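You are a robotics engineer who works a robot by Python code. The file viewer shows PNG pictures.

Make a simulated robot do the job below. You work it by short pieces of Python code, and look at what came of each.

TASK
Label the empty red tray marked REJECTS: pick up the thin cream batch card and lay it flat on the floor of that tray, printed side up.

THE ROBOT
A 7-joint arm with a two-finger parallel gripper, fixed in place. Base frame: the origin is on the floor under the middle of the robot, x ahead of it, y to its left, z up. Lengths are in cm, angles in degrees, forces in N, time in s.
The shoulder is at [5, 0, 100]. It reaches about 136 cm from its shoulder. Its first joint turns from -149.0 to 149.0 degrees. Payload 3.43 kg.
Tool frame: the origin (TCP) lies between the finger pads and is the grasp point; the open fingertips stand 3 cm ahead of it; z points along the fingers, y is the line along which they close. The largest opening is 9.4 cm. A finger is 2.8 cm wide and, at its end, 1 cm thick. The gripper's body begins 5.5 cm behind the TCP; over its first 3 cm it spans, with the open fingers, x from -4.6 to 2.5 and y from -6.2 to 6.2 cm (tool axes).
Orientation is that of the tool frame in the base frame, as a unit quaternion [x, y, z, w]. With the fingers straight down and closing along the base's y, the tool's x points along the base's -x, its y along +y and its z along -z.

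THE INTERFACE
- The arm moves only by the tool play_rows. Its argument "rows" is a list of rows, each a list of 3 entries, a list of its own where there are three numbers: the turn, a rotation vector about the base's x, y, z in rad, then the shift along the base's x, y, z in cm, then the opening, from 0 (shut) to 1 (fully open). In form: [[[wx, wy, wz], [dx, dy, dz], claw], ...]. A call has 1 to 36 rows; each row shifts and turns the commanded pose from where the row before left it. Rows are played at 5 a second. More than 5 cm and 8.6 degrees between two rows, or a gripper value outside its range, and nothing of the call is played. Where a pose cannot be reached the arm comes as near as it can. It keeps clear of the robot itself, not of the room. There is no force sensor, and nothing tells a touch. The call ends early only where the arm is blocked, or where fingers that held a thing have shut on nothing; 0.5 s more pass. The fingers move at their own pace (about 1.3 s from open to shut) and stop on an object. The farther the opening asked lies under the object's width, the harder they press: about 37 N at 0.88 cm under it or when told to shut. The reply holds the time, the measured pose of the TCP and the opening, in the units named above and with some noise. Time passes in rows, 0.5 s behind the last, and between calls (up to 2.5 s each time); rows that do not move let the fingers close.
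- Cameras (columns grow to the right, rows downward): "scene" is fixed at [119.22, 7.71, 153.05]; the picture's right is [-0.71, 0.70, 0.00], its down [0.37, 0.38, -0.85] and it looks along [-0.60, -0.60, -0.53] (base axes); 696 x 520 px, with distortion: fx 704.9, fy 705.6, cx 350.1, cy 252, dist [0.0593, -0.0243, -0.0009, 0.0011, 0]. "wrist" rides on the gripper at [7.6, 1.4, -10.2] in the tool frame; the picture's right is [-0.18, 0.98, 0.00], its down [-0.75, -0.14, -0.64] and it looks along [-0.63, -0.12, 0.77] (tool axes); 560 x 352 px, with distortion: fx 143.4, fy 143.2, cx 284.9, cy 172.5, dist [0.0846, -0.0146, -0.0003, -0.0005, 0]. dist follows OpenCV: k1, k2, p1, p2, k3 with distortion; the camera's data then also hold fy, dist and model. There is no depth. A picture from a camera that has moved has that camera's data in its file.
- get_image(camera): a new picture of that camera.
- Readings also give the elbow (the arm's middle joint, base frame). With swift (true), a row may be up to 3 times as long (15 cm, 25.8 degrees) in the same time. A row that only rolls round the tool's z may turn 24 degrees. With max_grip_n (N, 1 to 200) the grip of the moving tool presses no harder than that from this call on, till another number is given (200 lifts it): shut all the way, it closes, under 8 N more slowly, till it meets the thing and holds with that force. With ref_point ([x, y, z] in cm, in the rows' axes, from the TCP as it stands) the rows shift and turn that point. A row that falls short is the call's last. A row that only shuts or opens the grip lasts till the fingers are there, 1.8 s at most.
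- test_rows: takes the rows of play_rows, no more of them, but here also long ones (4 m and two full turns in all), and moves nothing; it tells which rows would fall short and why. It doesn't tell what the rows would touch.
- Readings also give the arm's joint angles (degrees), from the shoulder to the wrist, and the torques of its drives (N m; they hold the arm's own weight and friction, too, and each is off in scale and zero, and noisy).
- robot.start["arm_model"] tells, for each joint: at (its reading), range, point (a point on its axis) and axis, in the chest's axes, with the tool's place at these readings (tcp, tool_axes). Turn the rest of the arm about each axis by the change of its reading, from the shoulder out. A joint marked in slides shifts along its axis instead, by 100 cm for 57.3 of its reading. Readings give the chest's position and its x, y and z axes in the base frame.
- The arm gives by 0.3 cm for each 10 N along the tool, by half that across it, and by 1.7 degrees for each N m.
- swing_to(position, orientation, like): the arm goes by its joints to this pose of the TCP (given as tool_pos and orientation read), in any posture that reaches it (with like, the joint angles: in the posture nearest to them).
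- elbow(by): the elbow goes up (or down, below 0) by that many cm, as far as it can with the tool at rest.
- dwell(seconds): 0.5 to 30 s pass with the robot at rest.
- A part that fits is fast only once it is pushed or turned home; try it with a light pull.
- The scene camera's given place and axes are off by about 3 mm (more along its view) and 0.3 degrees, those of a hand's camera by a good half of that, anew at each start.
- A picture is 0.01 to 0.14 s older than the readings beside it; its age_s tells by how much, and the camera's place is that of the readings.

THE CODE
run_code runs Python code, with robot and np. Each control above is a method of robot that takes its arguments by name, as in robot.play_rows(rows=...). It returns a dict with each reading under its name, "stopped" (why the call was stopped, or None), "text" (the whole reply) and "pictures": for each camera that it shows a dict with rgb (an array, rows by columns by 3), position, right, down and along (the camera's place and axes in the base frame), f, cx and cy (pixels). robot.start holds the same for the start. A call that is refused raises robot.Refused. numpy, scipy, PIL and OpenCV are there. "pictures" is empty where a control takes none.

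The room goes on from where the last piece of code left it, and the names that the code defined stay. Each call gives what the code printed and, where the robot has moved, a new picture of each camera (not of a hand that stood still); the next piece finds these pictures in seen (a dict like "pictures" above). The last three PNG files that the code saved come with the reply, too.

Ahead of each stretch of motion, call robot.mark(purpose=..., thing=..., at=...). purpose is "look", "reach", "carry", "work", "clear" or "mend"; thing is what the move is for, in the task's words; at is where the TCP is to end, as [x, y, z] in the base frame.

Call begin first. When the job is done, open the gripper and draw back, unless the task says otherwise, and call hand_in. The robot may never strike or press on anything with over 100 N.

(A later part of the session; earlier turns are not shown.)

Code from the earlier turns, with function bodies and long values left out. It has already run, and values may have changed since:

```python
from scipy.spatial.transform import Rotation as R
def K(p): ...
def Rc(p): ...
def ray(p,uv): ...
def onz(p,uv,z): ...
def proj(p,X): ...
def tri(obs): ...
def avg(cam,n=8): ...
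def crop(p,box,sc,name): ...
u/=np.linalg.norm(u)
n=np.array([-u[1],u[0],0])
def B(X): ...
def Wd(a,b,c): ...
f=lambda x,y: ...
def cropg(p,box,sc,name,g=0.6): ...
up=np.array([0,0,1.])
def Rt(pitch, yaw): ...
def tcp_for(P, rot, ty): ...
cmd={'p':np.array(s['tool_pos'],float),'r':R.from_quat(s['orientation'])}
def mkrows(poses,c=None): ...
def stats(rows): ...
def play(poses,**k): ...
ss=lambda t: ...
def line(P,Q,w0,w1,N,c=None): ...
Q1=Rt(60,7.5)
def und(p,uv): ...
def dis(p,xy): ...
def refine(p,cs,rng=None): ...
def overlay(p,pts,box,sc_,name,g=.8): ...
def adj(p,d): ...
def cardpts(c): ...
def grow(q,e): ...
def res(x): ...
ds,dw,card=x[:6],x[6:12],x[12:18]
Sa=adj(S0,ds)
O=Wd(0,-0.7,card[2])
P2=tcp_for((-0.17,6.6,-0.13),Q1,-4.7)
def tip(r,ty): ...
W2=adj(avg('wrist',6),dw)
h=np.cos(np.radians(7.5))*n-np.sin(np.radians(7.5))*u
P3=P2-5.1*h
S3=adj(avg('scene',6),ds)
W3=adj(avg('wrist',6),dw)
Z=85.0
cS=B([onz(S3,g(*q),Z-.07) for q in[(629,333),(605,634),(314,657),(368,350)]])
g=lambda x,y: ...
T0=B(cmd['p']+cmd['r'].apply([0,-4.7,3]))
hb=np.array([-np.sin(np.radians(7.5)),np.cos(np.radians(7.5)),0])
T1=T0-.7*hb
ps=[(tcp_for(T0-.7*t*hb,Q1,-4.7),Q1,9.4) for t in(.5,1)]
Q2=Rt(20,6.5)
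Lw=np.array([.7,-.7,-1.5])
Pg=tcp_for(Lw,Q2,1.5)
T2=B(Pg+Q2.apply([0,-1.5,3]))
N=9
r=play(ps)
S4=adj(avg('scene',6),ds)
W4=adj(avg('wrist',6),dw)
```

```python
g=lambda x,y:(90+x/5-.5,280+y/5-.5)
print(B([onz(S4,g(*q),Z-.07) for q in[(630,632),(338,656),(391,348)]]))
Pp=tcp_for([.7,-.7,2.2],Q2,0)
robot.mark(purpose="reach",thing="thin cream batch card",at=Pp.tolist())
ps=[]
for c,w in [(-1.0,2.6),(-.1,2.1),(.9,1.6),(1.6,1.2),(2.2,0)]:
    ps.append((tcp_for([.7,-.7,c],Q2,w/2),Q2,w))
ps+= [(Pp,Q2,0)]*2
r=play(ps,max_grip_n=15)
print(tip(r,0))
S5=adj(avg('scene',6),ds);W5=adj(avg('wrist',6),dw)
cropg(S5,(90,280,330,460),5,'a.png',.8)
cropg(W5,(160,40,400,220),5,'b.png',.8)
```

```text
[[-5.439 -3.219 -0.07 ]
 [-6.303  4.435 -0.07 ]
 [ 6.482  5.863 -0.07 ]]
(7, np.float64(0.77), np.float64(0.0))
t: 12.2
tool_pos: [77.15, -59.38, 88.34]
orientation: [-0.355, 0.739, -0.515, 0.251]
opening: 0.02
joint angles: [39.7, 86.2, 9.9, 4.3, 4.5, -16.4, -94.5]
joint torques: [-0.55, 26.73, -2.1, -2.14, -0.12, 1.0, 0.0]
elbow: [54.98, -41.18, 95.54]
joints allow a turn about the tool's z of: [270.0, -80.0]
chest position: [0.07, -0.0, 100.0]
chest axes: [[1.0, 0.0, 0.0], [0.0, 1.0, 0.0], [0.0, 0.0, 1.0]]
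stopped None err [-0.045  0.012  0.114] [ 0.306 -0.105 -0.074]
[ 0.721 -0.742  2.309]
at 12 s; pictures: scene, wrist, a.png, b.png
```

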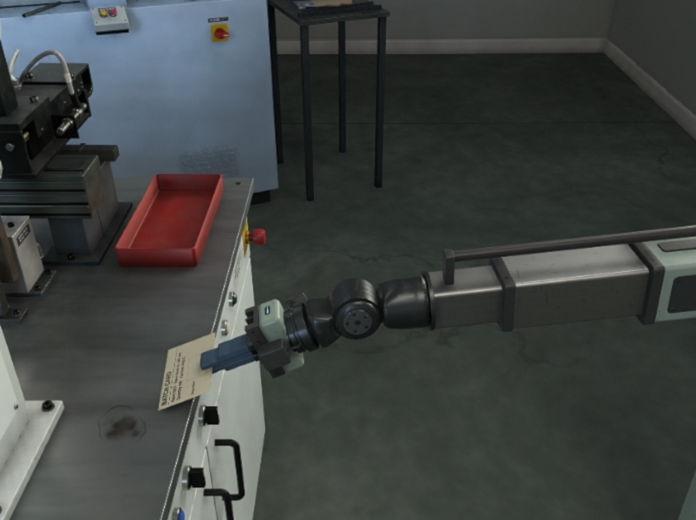

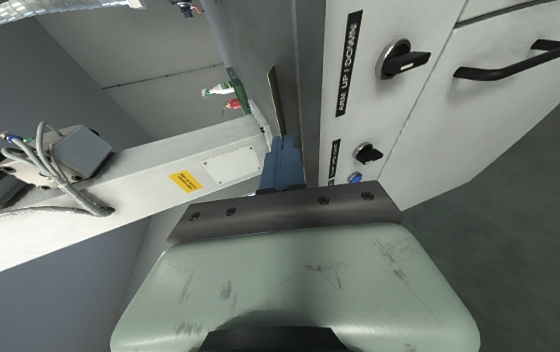

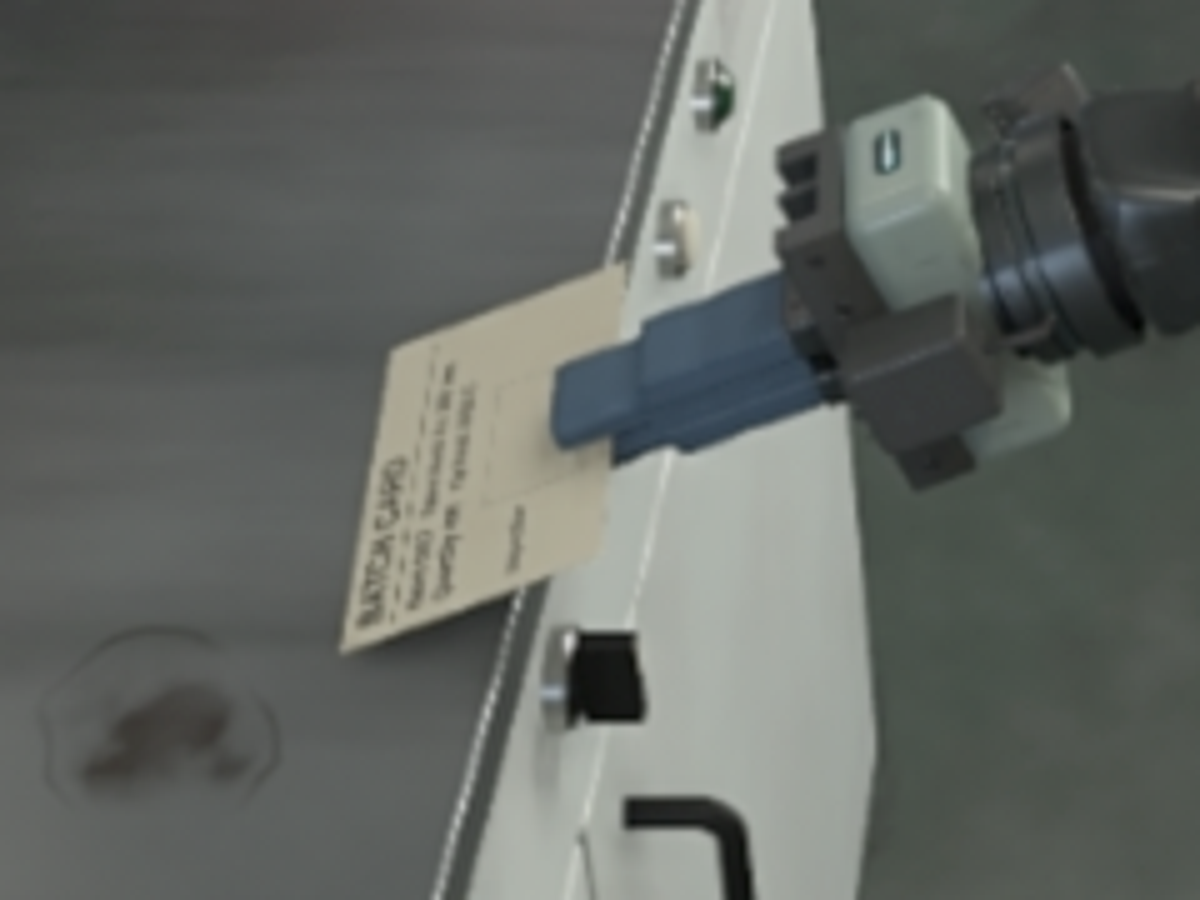

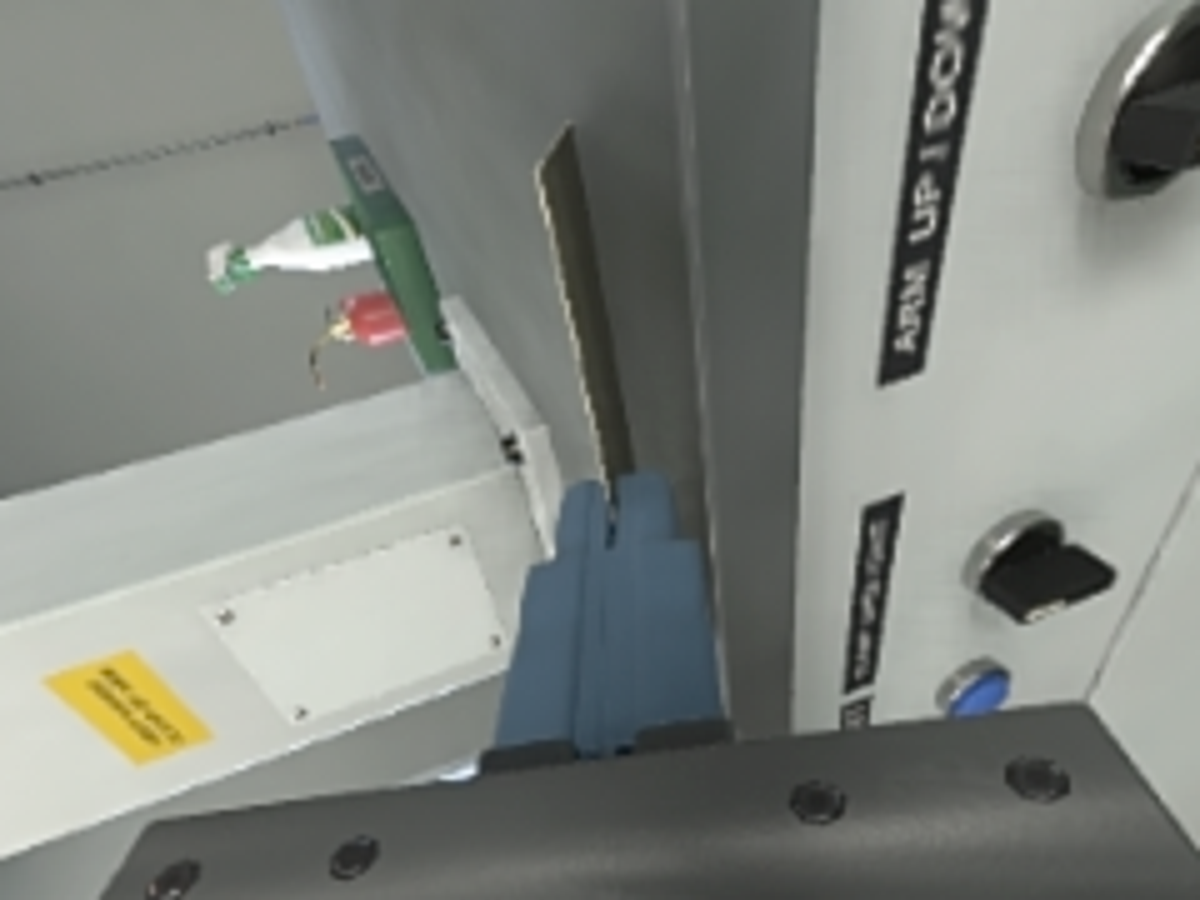

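```python
def intool(p,uv,r):
    Pm=np.array(r['tool_pos']);Qm=R.from_quat(r['orientation']);o,d=ray(p,uv)
    o=Qm.inv().apply(o-Pm);d=Qm.inv().apply(d);return o-d*o[1]/d[1]
g=lambda x,y:(90+x/5-.5,280+y/5-.5)
ct=np.array([intool(S5,g(*q),r) for q in[(627,261),(601,556),(340,655),(390,351)]]);print(ct)
f=lambda x,y:(80+x/6-.5,150+y/6-.5)
Zs=Z-.07
print('tray bottom near',B(onz(Sa,f(238,700),Zs)),B(onz(Sa,f(700,700),Zs)),'far right',B(onz(Sa,f(860,235),Zs)))
print('tray floor far',B(onz(Sa,f(478,240),Zs+.2)),B(onz(Sa,f(292,585),Zs+.2)))
for hh in (3.5,3.8,4):
    print(hh,[B(onz(Sa,f(*q),Zs+hh)) for q in [(212,592),(692,592),(850,146),(455,146)]])
cropg(S5,(100,160,280,280),8,'a.png',.7)
cropg(W5,(0,0,560,352),3,'b.png',.8)
```

```text
[[ 6.223  0.     1.598]
 [-6.501  0.     1.625]
 [-6.662  0.     9.185]
 [ 6.098  0.     9.265]]
tray bottom near [29.249 19.399 -0.07 ] [29.281  5.87  -0.07 ] far right [59.757  5.821 -0.07 ]
tray floor far [58.852 19.133  0.13 ] [35.422 19.435  0.13 ]
3.5 [array([29.618, 19.653,  3.43 ]), array([29.671,  5.778,  3.43 ]), array([59.726,  5.834,  3.43 ]), array([59.586, 19.629,  3.43 ])]
3.8 [array([29.128, 19.462,  3.73 ]), array([29.181,  5.652,  3.73 ]), array([59.097,  5.708,  3.73 ]), array([58.957, 19.438,  3.73 ])]
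4 [array([28.802, 19.335,  3.93 ]), array([28.855,  5.568,  3.93 ]), array([58.678,  5.623,  3.93 ]), array([58.538, 19.312,  3.93 ])]
at 12 s; pictures: a.png, b.png
```

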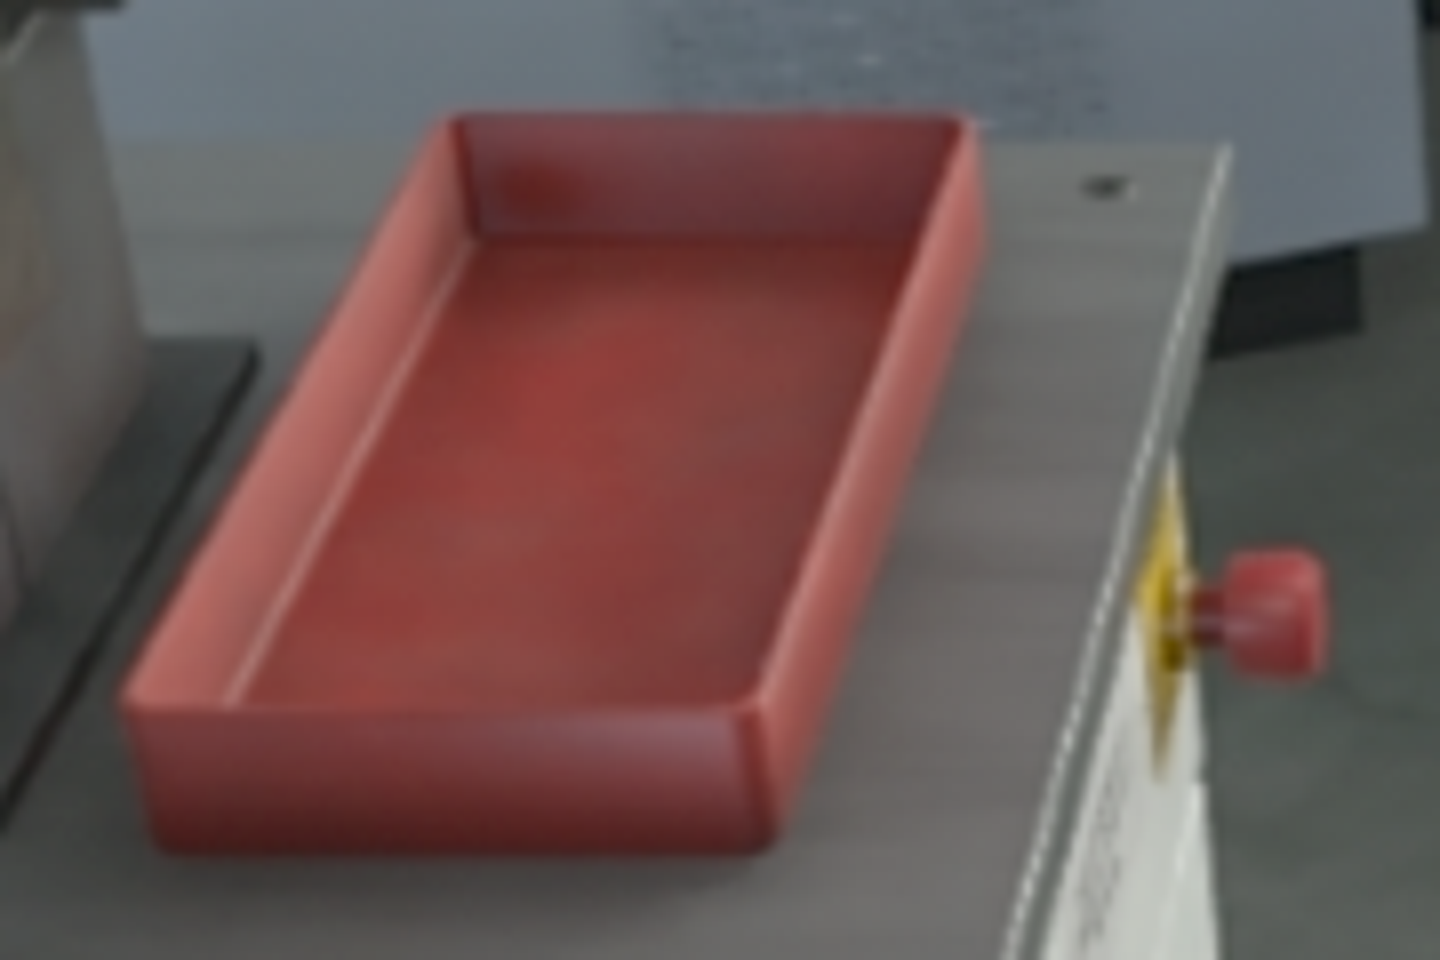

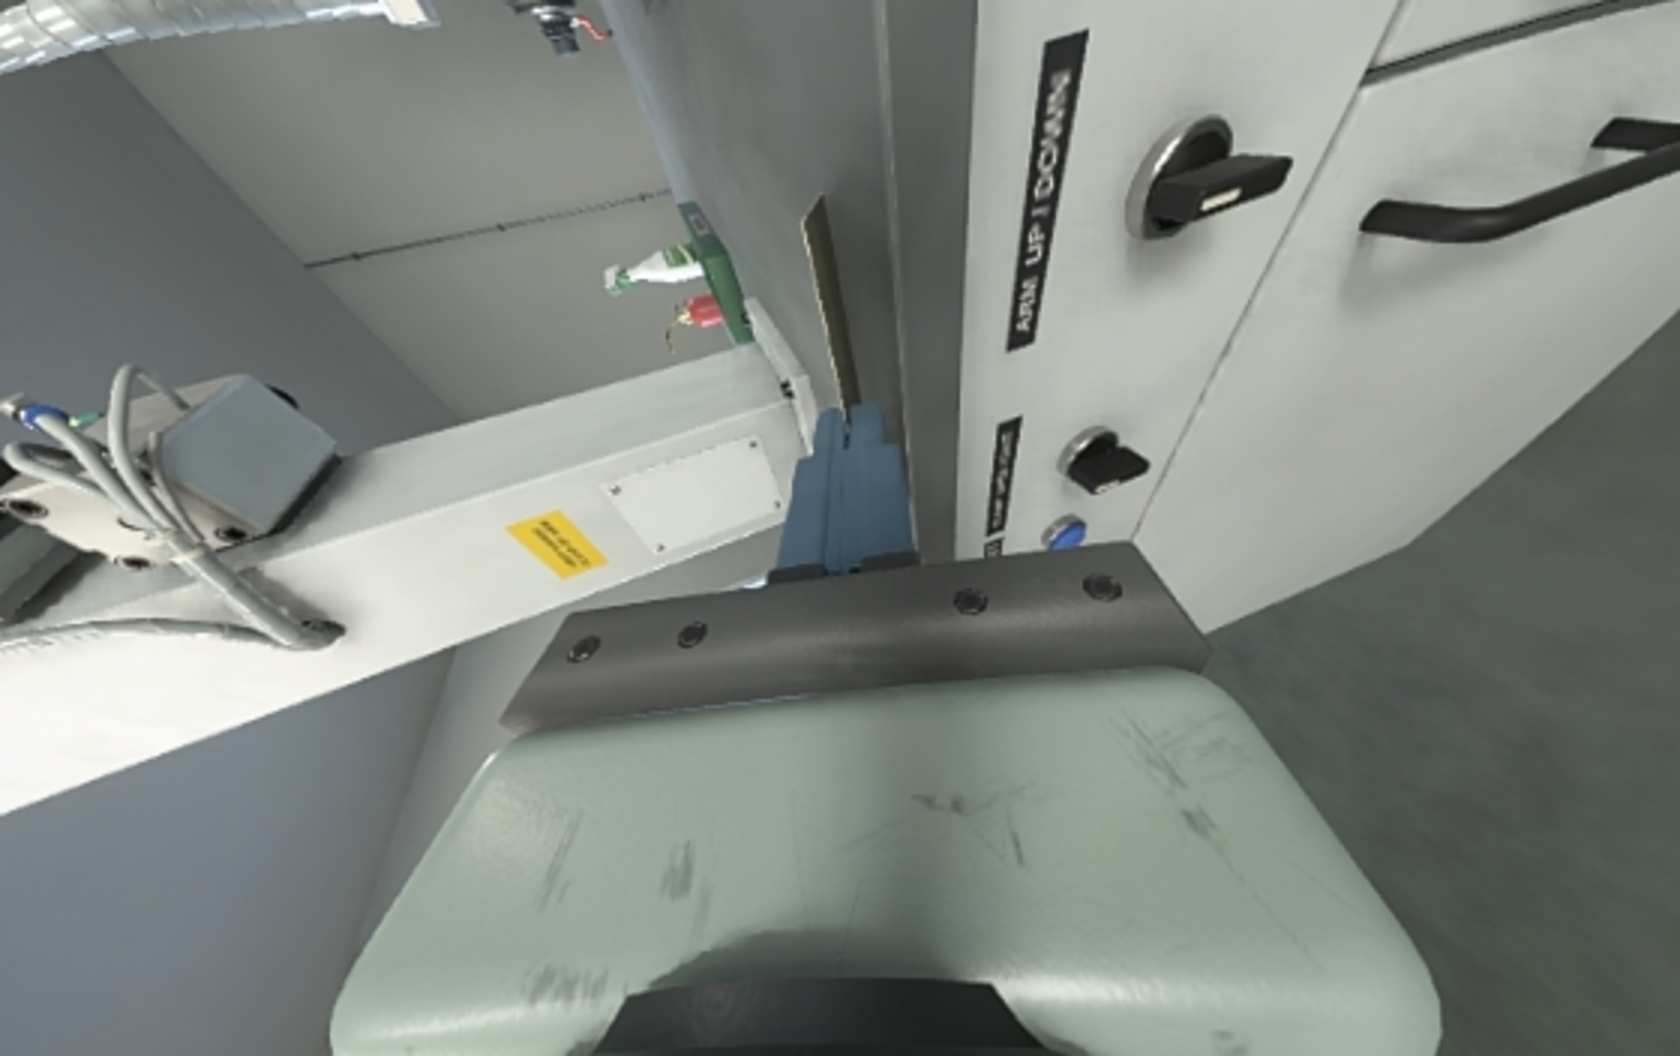

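```python
FE=np.array([0,0,9.22])
def tcpF(F,Q): return Wd(*F)-Q.apply(FE)
F0=B(cmd['p']+cmd['r'].apply(FE));print(F0)
F3=np.array([43.5,17.8,4.5])
ctrl=np.array([F0,F0+[1,0,9],[41,16.5,13],F3])
N=20;ps=[]
for i in range(1,N+1):
    t=i/N;t=.5*t+.5*ss(t)
    F=(1-t)**3*ctrl[0]+3*t*(1-t)**2*ctrl[1]+3*t*t*(1-t)*ctrl[2]+t**3*ctrl[3]
    k=ss(t);Q=Rt(20+20*k,6.5*(1-k))
    ps.append((tcpF(F,Q),Q,0));print(F,B(ps[-1][0]+Q.apply([0,6.2,-5.5])))
print(stats(mkrows(ps)),robot.test_rows(rows=mkrows(ps))['text'])
robot.mark(purpose="carry",thing="thin cream batch card",at=tcpF([43.5,18.2,.3],Rt(40,0)).tolist())
r=play(ps)
S6=adj(avg('scene',8),ds);W6=adj(avg('wrist',8),dw)
cropg(S6,(90,130,300,280),7,'a.png',.8)
cropg(W6,(0,0,560,352),3,'b.png',.8)
```

```text
[0.038 5.107 0.073]
[0.218 5.135 0.833] [  2.02  -10.717   0.055]
[0.689 5.242 1.736] [  2.474 -10.614   1.01 ]
[1.563 5.462 2.74 ] [  3.314 -10.402   2.121]
[2.926 5.822 3.799] [  4.622 -10.054   3.355]
[4.83  6.337 4.867] [ 6.445 -9.552  4.672]
[7.28  7.013 5.899] [ 8.79  -8.887  6.029]
[10.24   7.84   6.851] [11.621 -8.064  7.377]
[13.629  8.797  7.682] [14.861 -7.097  8.662]
[17.331  9.852  8.358] [18.401 -6.016  9.832]
[21.207 10.966  8.849] [22.105 -4.856 10.839]
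[25.1   12.095  9.136] [25.827 -3.663 11.64 ]
[28.854 13.195  9.208] [29.419 -2.484 12.202]
[32.326 14.224  9.067] [32.744 -1.368 12.506]
[35.397 15.147  8.724] [35.688 -0.358 12.548]
[37.98  15.939  8.203] [38.167  0.513 12.342]
[40.032 16.583  7.54 ] [40.14   1.223 11.92 ]
[41.551 17.078  6.782] [41.605  1.767 11.329]
[42.58  17.432  5.981] [42.6    2.151 10.631]
[43.195 17.664  5.2  ] [43.199  2.399  9.899]
[43.5 17.8  4.5] [43.5    2.539  9.212]
(20, np.float64(4.05), np.float64(1.96)) every row is in reach
(20, np.float64(4.05), np.float64(1.96))
t: 16.5
tool_pos: [57.06, -99.73, 95.42]
orientation: [-0.347, 0.836, -0.392, 0.163]
opening: 0.02
joint angles: [65.1, 94.8, 16.3, 11.4, 20.9, -48.3, -117.4]
joint torques: [-0.51, 33.4, 3.57, 1.87, 0.27, 0.88, -0.03]
elbow: [42.14, -79.86, 107.44]
joints allow a turn about the tool's z of: [290.0, -50.0]
chest position: [0.07, -0.0, 100.0]
chest axes: [[1.0, 0.0, 0.0], [0.0, 1.0, 0.0], [0.0, 0.0, 1.0]]
stopped None err [-0.237 -0.195 -0.007] [-0.16  -0.201 -0.008]
at 16 s; pictures: scene, wrist, a.png, b.png
```

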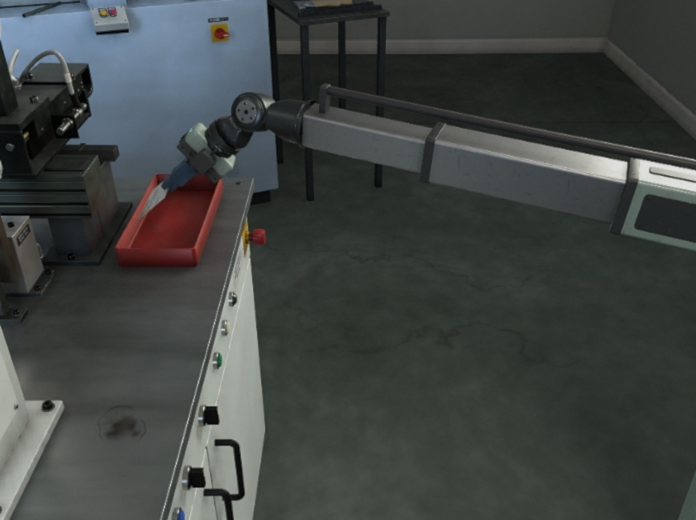

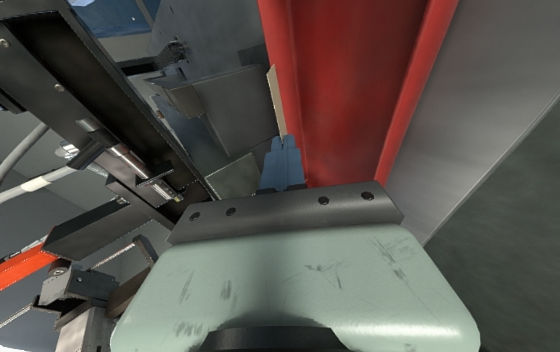

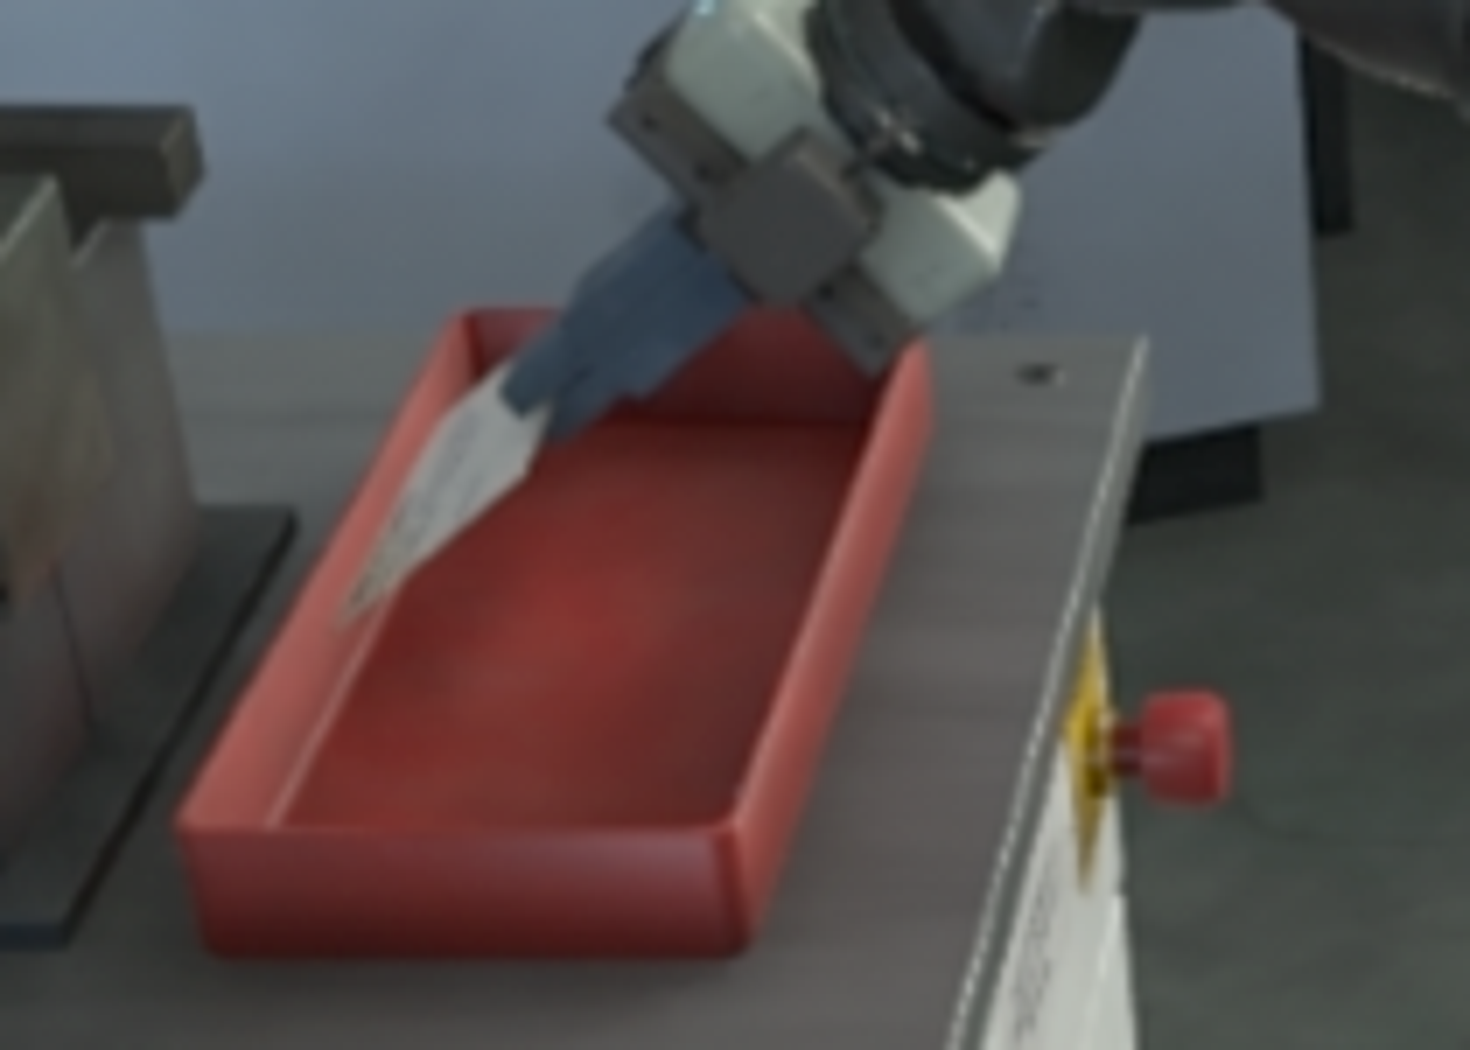

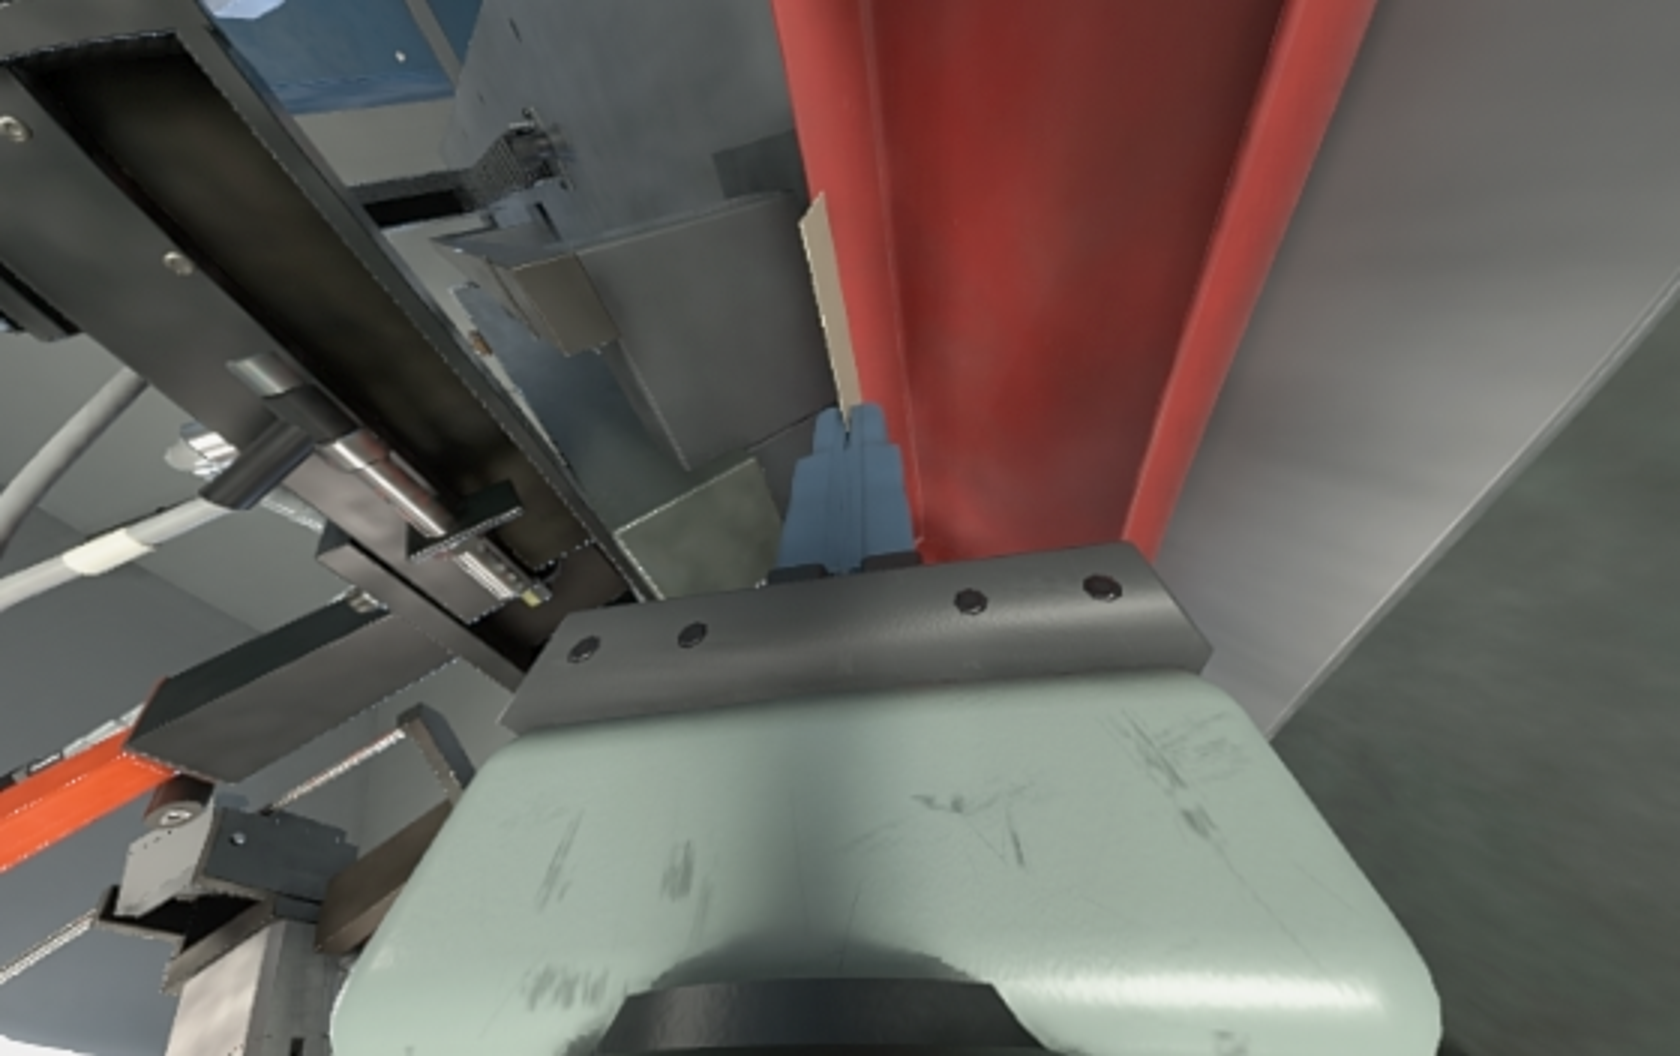

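```python
g=lambda x,y:(x/3-.5,y/3-.5)
print('cam',B(W6['position']))
print('bench edge',B([onz(W6,g(*q),Z) for q in[(1290,715),(1600,366)]]))
print('far floor line',B([onz(W6,g(*q),Z+.25) for q in[(868,30),(905,380),(920,538)]]))
print('far rim',B([onz(W6,g(*q),Z+3.6) for q in[(773,0),(808,195)]]))
print('near rim inner',B([onz(W6,g(*q),Z+3.6) for q in[(1284,0),(1123,538)]]))
print('near foot',B([onz(W6,g(*q),Z+.1) for q in[(1377,0),(1155,562)]]))
print('far edge now',B(np.array(r['tool_pos'])+R.from_quat(r['orientation']).apply(FE)))
# finger thickness profile from the wrist picture (plane x=+1.4)
Pm=np.array(r['tool_pos']);Qm=R.from_quat(r['orientation'])
for q in[(880,408),(888,443),(900,447),(915,548)]:
    o,d=ray(W6,g(*q));o=Qm.inv().apply(o-Pm);d=Qm.inv().apply(d);print(o+d*(1.4-o[0])/d[0])
# sensor of the machine next to the tray
print('sensor',B(tri([(Sa,(322/4-.5,440/4-.5)),(W6,g(305,425))])[0]))
```

```text
cam [51.404  1.876 16.111]
bench edge [[30.868  0.027  0.   ]
 [45.05   0.196  0.   ]]
far floor line [[53.91  19.511  0.25 ]
 [41.249 19.538  0.25 ]
 [28.682 19.91   0.25 ]]
far rim [[54.861 20.077  3.6  ]
 [50.102 20.363  3.6  ]]
near rim inner [[51.52   6.     3.6  ]
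 [39.662  5.888  3.6  ]]
near foot [[51.18   5.656  0.1  ]
 [35.796  5.658  0.1  ]]
far edge now [43.804 17.796  4.525]
[1.4   0.88  2.303]
[1.4   1.012 0.104]
[ 1.4    1.323 -0.208]
[ 1.4    1.319 -4.152]
sensor [46.72  27.266 22.479]
at 16 s; pictures: none, as the robot has not moved
```

```python
Q4=Rt(40,0);P4=tcpF([43.5,18.3,.5],Q4)
ps=line(P4,Q4,0,0,5)+[(P4,Q4,2.4)]
for b_,c_,th in[(12.55,3.2,43),(12.1,2.45,49),(11.6,1.7,55),(11.15,1.32,60),(10.5,1.22,63),(10.05,1.2,64),(9.9,1.2,64)]:
    Q=Rt(th,0);ps.append((tcp_for([43.5,b_,c_],Q,1.2),Q,2.4))
    print('rim clearance',round((b_-6)*np.sin(np.radians(th))-(4-c_)*np.cos(np.radians(th))-1.5,2))
print(robot.test_rows(rows=mkrows(ps))['text'])
robot.mark(purpose="carry",thing="thin cream batch card",at=ps[-1][0].tolist())
r=play(ps)
print(tip(r,r['opening']/2))
S7=adj(avg('scene',8),ds);W7=adj(avg('wrist',8),dw)
cropg(S7,(90,130,300,280),7,'a.png',.8)
cropg(W7,(140,0,420,220),5,'b.png',.8)
```

```text
rim clearance 2.38
rim clearance 2.09
rim clearance 1.77
rim clearance 1.62
rim clearance 1.25
rim clearance 0.91
rim clearance 0.78
every row is in reach
(13, np.float64(1.19), np.float64(6.0))
t: 20.1
tool_pos: [56.48, -98.9, 89.33]
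orientation: [-0.374, 0.9, -0.209, 0.088]
opening: 2.42
joint angles: [64.0, 94.0, 17.7, 12.9, 8.9, -69.5, -110.4]
joint torques: [-0.71, 34.64, 3.33, 1.42, 0.16, 0.55, 0.03]
elbow: [45.93, -83.95, 106.68]
joints allow a turn about the tool's z of: [280.0, -60.0]
chest position: [0.07, -0.0, 100.0]
chest axes: [[1.0, 0.0, 0.0], [0.0, 1.0, 0.0], [0.0, 0.0, 1.0]]
stopped None err [-0.057 -0.123 -0.092] [-0.055 -0.223  0.054]
[43.62   9.949  1.104]
at 20 s; pictures: scene, wrist, a.png, b.png
```

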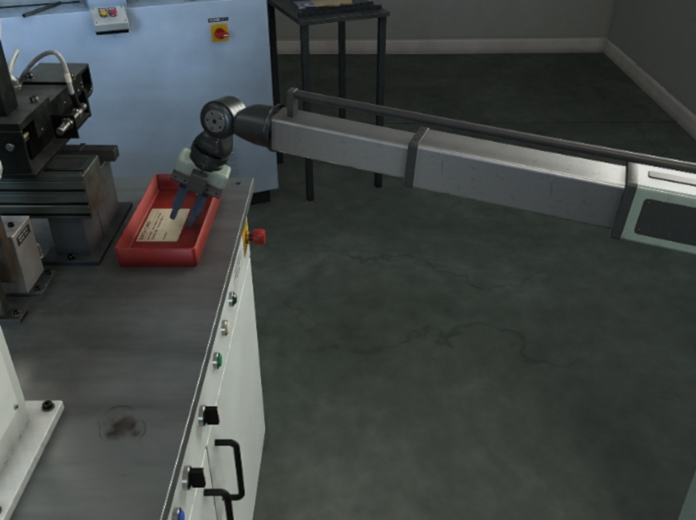

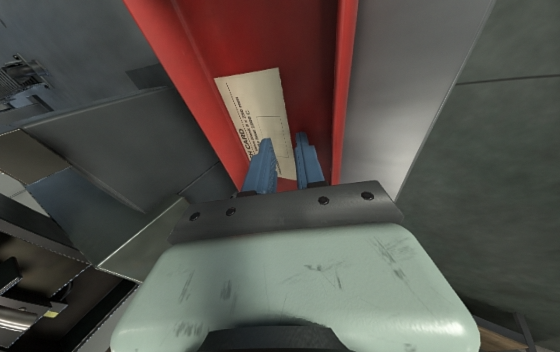

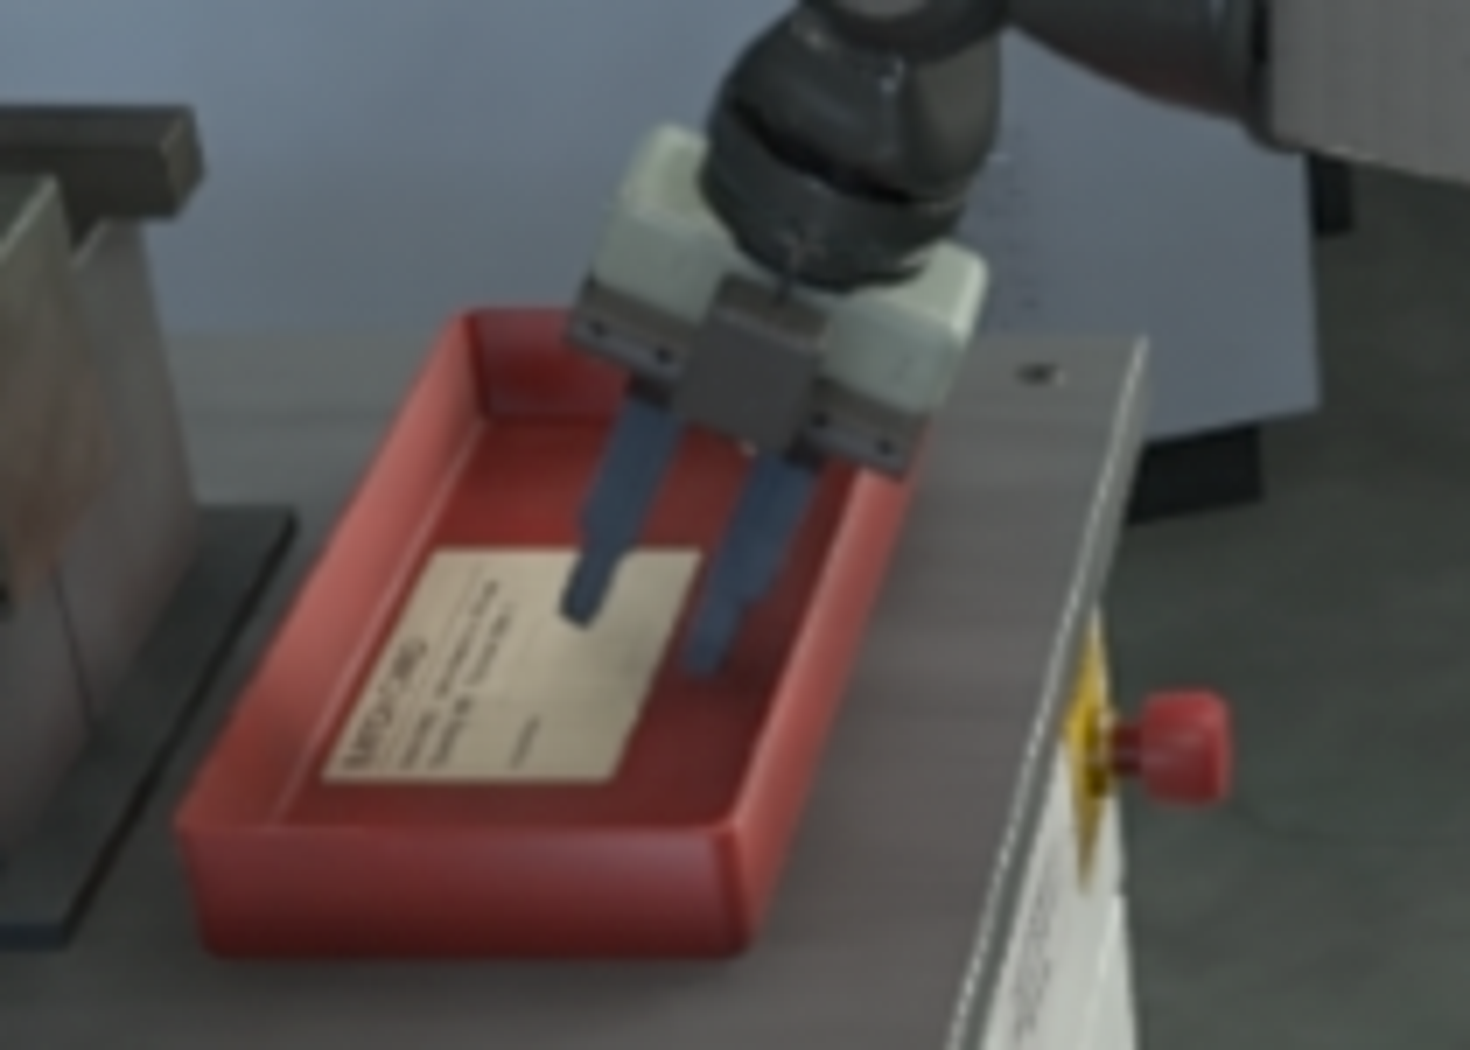

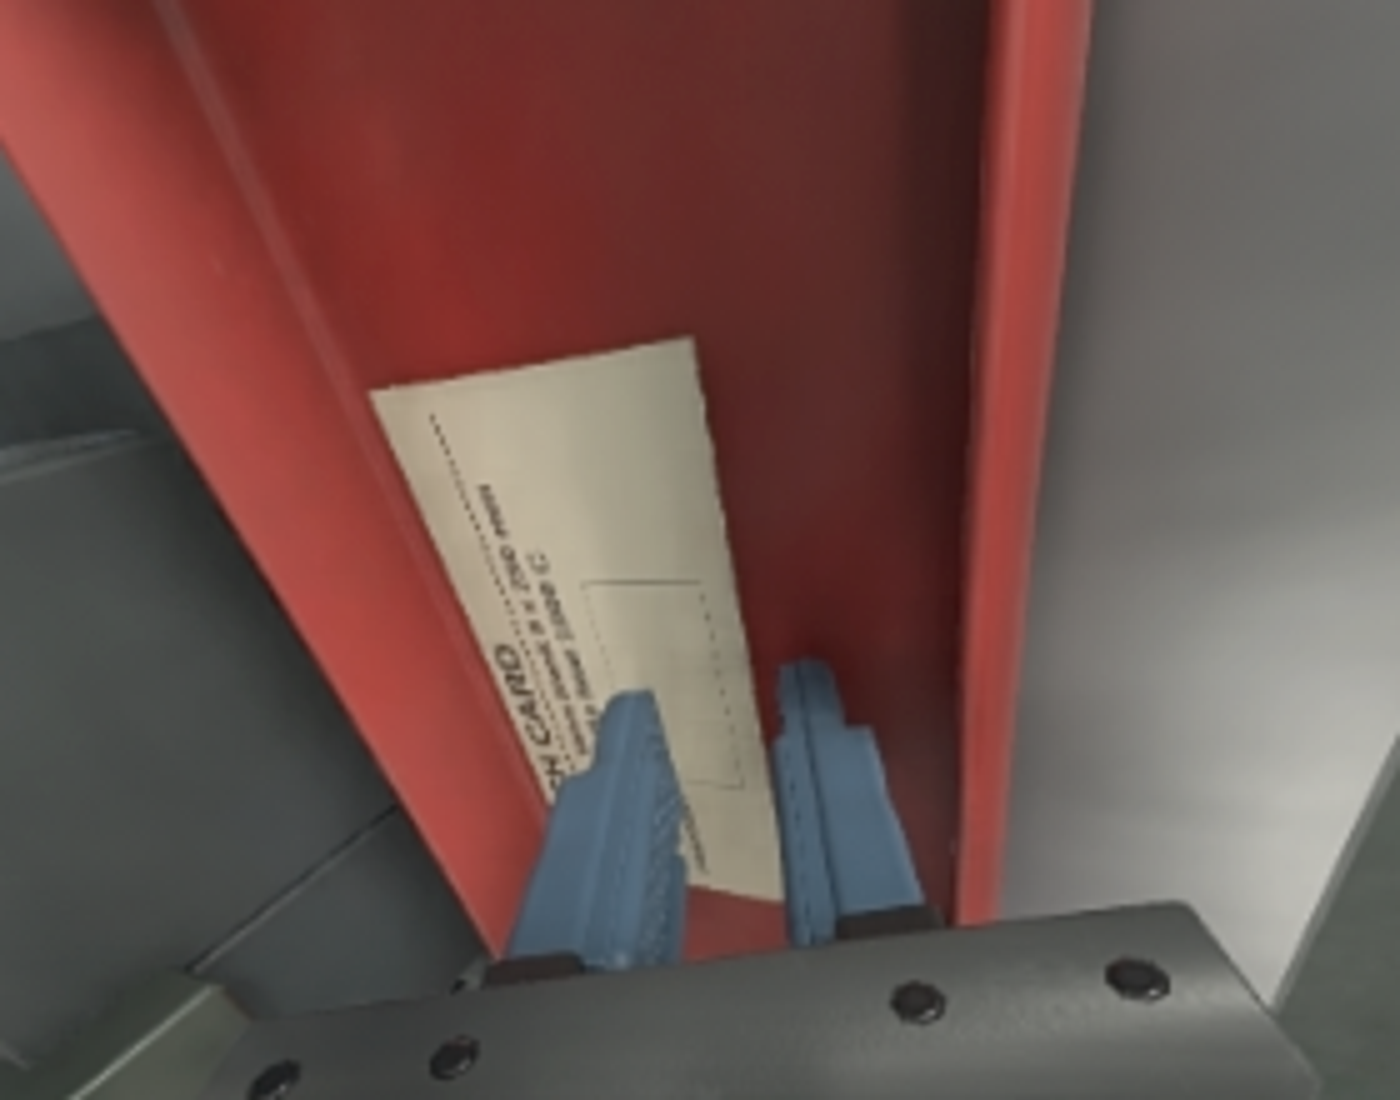

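```python
p0=cmd['p'].copy();Q=cmd['r'];N=9;ps=[]
for i in range(1,N+1):
    t=ss(i/N);ps.append((p0+up*18*t-n*10*t**1.6,Q,2.4+7*np.clip((i-3)/5,0,1)))
print(robot.test_rows(rows=mkrows(ps))['text'])
robot.mark(purpose="clear",thing="thin cream batch card",at=ps[-1][0].tolist())
r=play(ps)
S8=adj(avg('scene',8),ds);W8=adj(avg('wrist',8),dw)
g=lambda x,y:(90+x/7-.5,130+y/7-.5)
c8=refine(S8,[g(*q) for q in[(703,548),(609,781),(320,781),(436,549)]])
X=np.array([onz(S8,q,Z+.3) for q in c8]);print(B(X),np.linalg.norm(X-np.roll(X,1,0),axis=1))
w8=refine(W8,proj(W8,X));print(B([tri([(S8,a),(W8,b)])[0] for a,b in zip(c8,w8)]))
cropg(S8,(90,130,300,280),7,'a.png',.8)
cropg(W8,(140,0,420,220),5,'b.png',.8)
```

```text
every row is in reach
(9, np.float64(3.46), np.float64(0.0))
t: 22.3
tool_pos: [49.41, -91.72, 107.32]
orientation: [-0.373, 0.9, -0.211, 0.087]
opening: 9.4
joint angles: [66.0, 105.1, 15.8, 11.2, 9.3, -80.5, -110.5]
joint torques: [-0.28, 31.23, 11.15, 7.41, 0.05, 0.48, 0.02]
elbow: [39.34, -76.67, 122.79]
joints allow a turn about the tool's z of: [280.0, -60.0]
chest position: [0.07, -0.0, 100.0]
chest axes: [[1.0, 0.0, 0.0], [0.0, 1.0, 0.0], [0.0, 0.0, 1.0]]
stopped None err [-0.043 -0.001 -0.102] [-0.294 -0.229 -0.093]
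[[50.179 10.974  0.3  ]
 [37.409 10.945  0.3  ]
 [37.374 18.627  0.3  ]
 [50.136 18.657  0.3  ]] [ 7.683 12.77   7.682 12.762]
[[50.092 10.96   0.352]
 [37.418 10.973  0.309]
 [37.378 18.636  0.304]
 [50.121 18.657  0.312]]
at 22 s; pictures: scene, wrist, a.png, b.png
```

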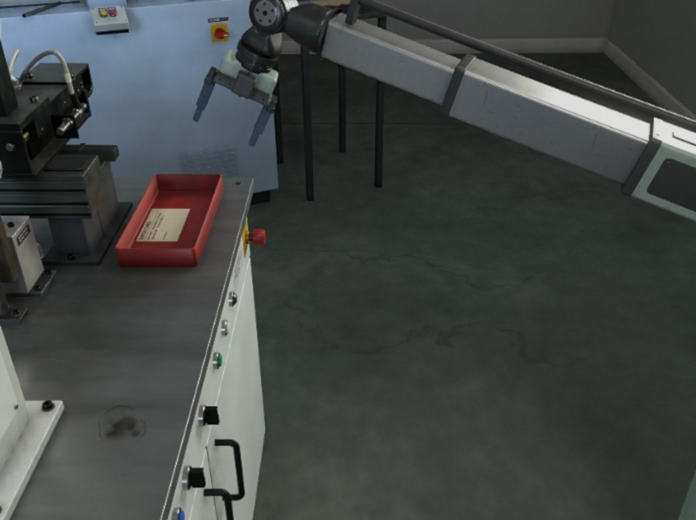

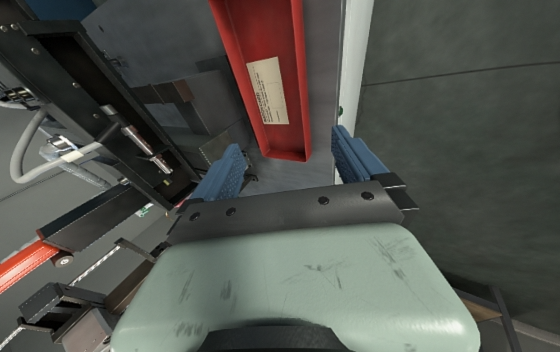

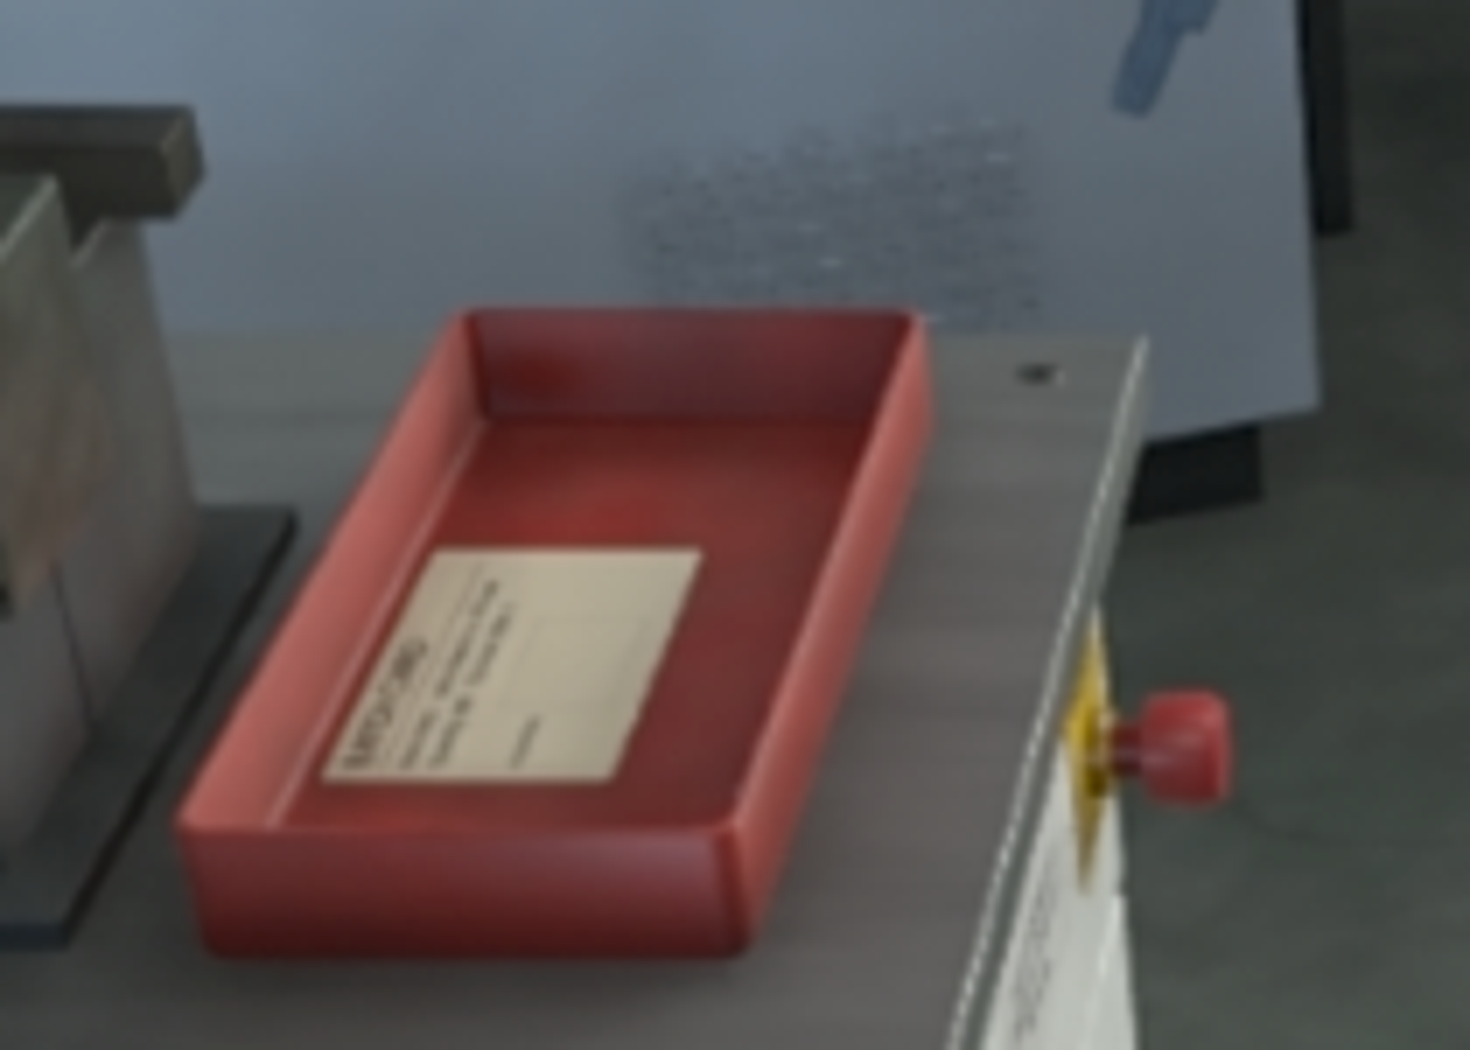

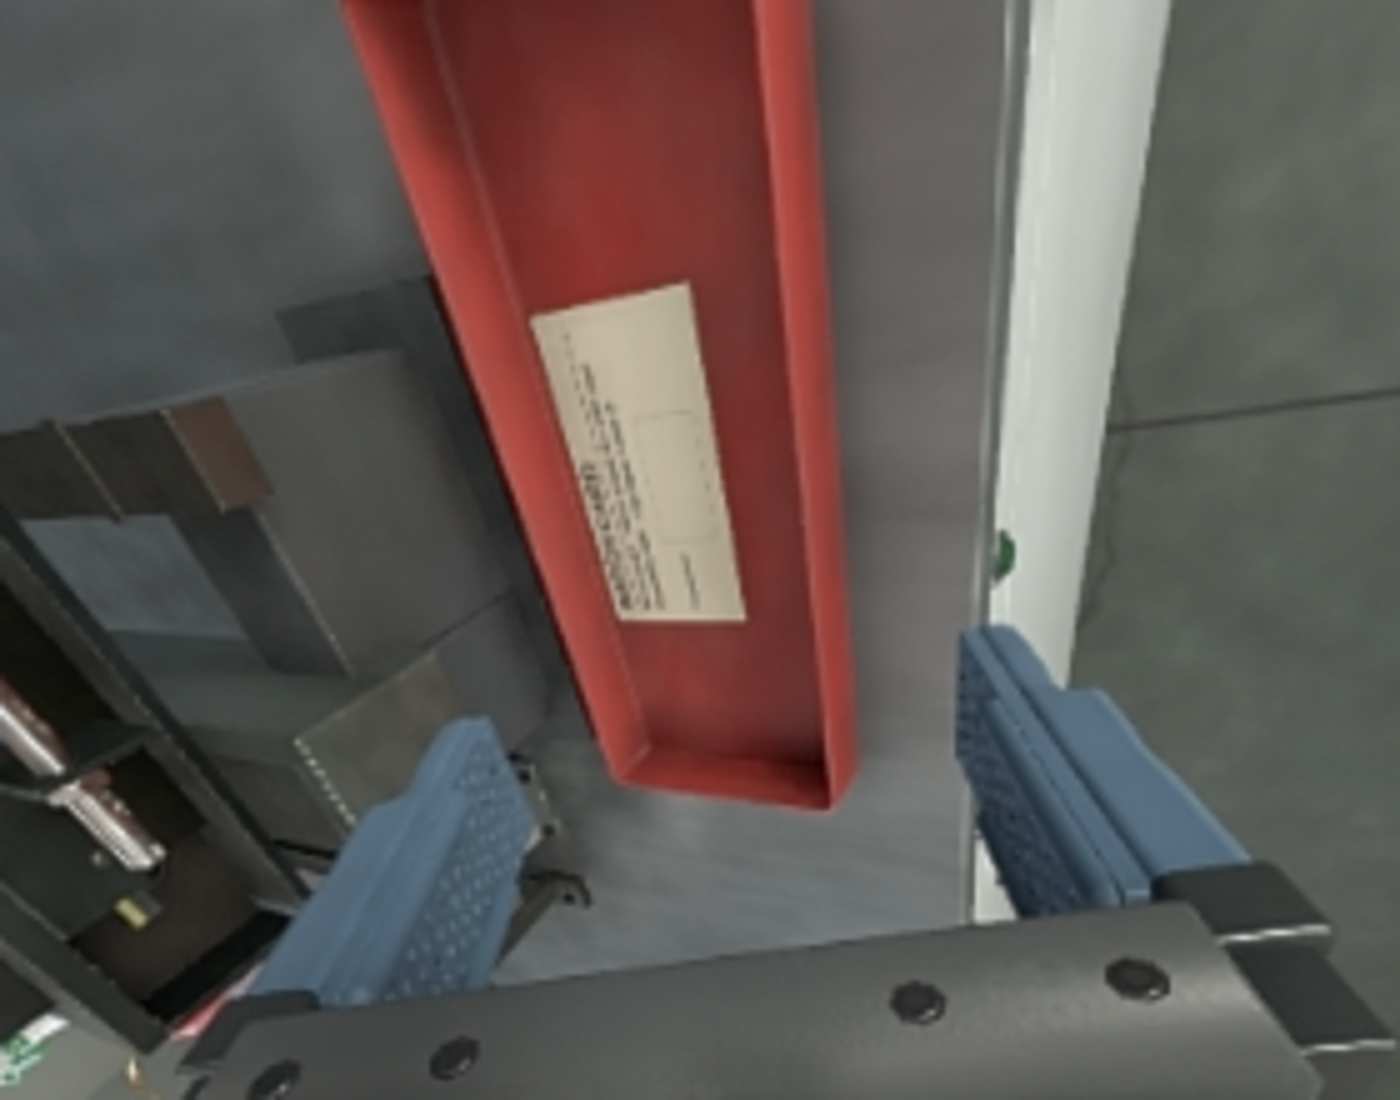

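Request:
hand_in()

```text
Handed in.
```

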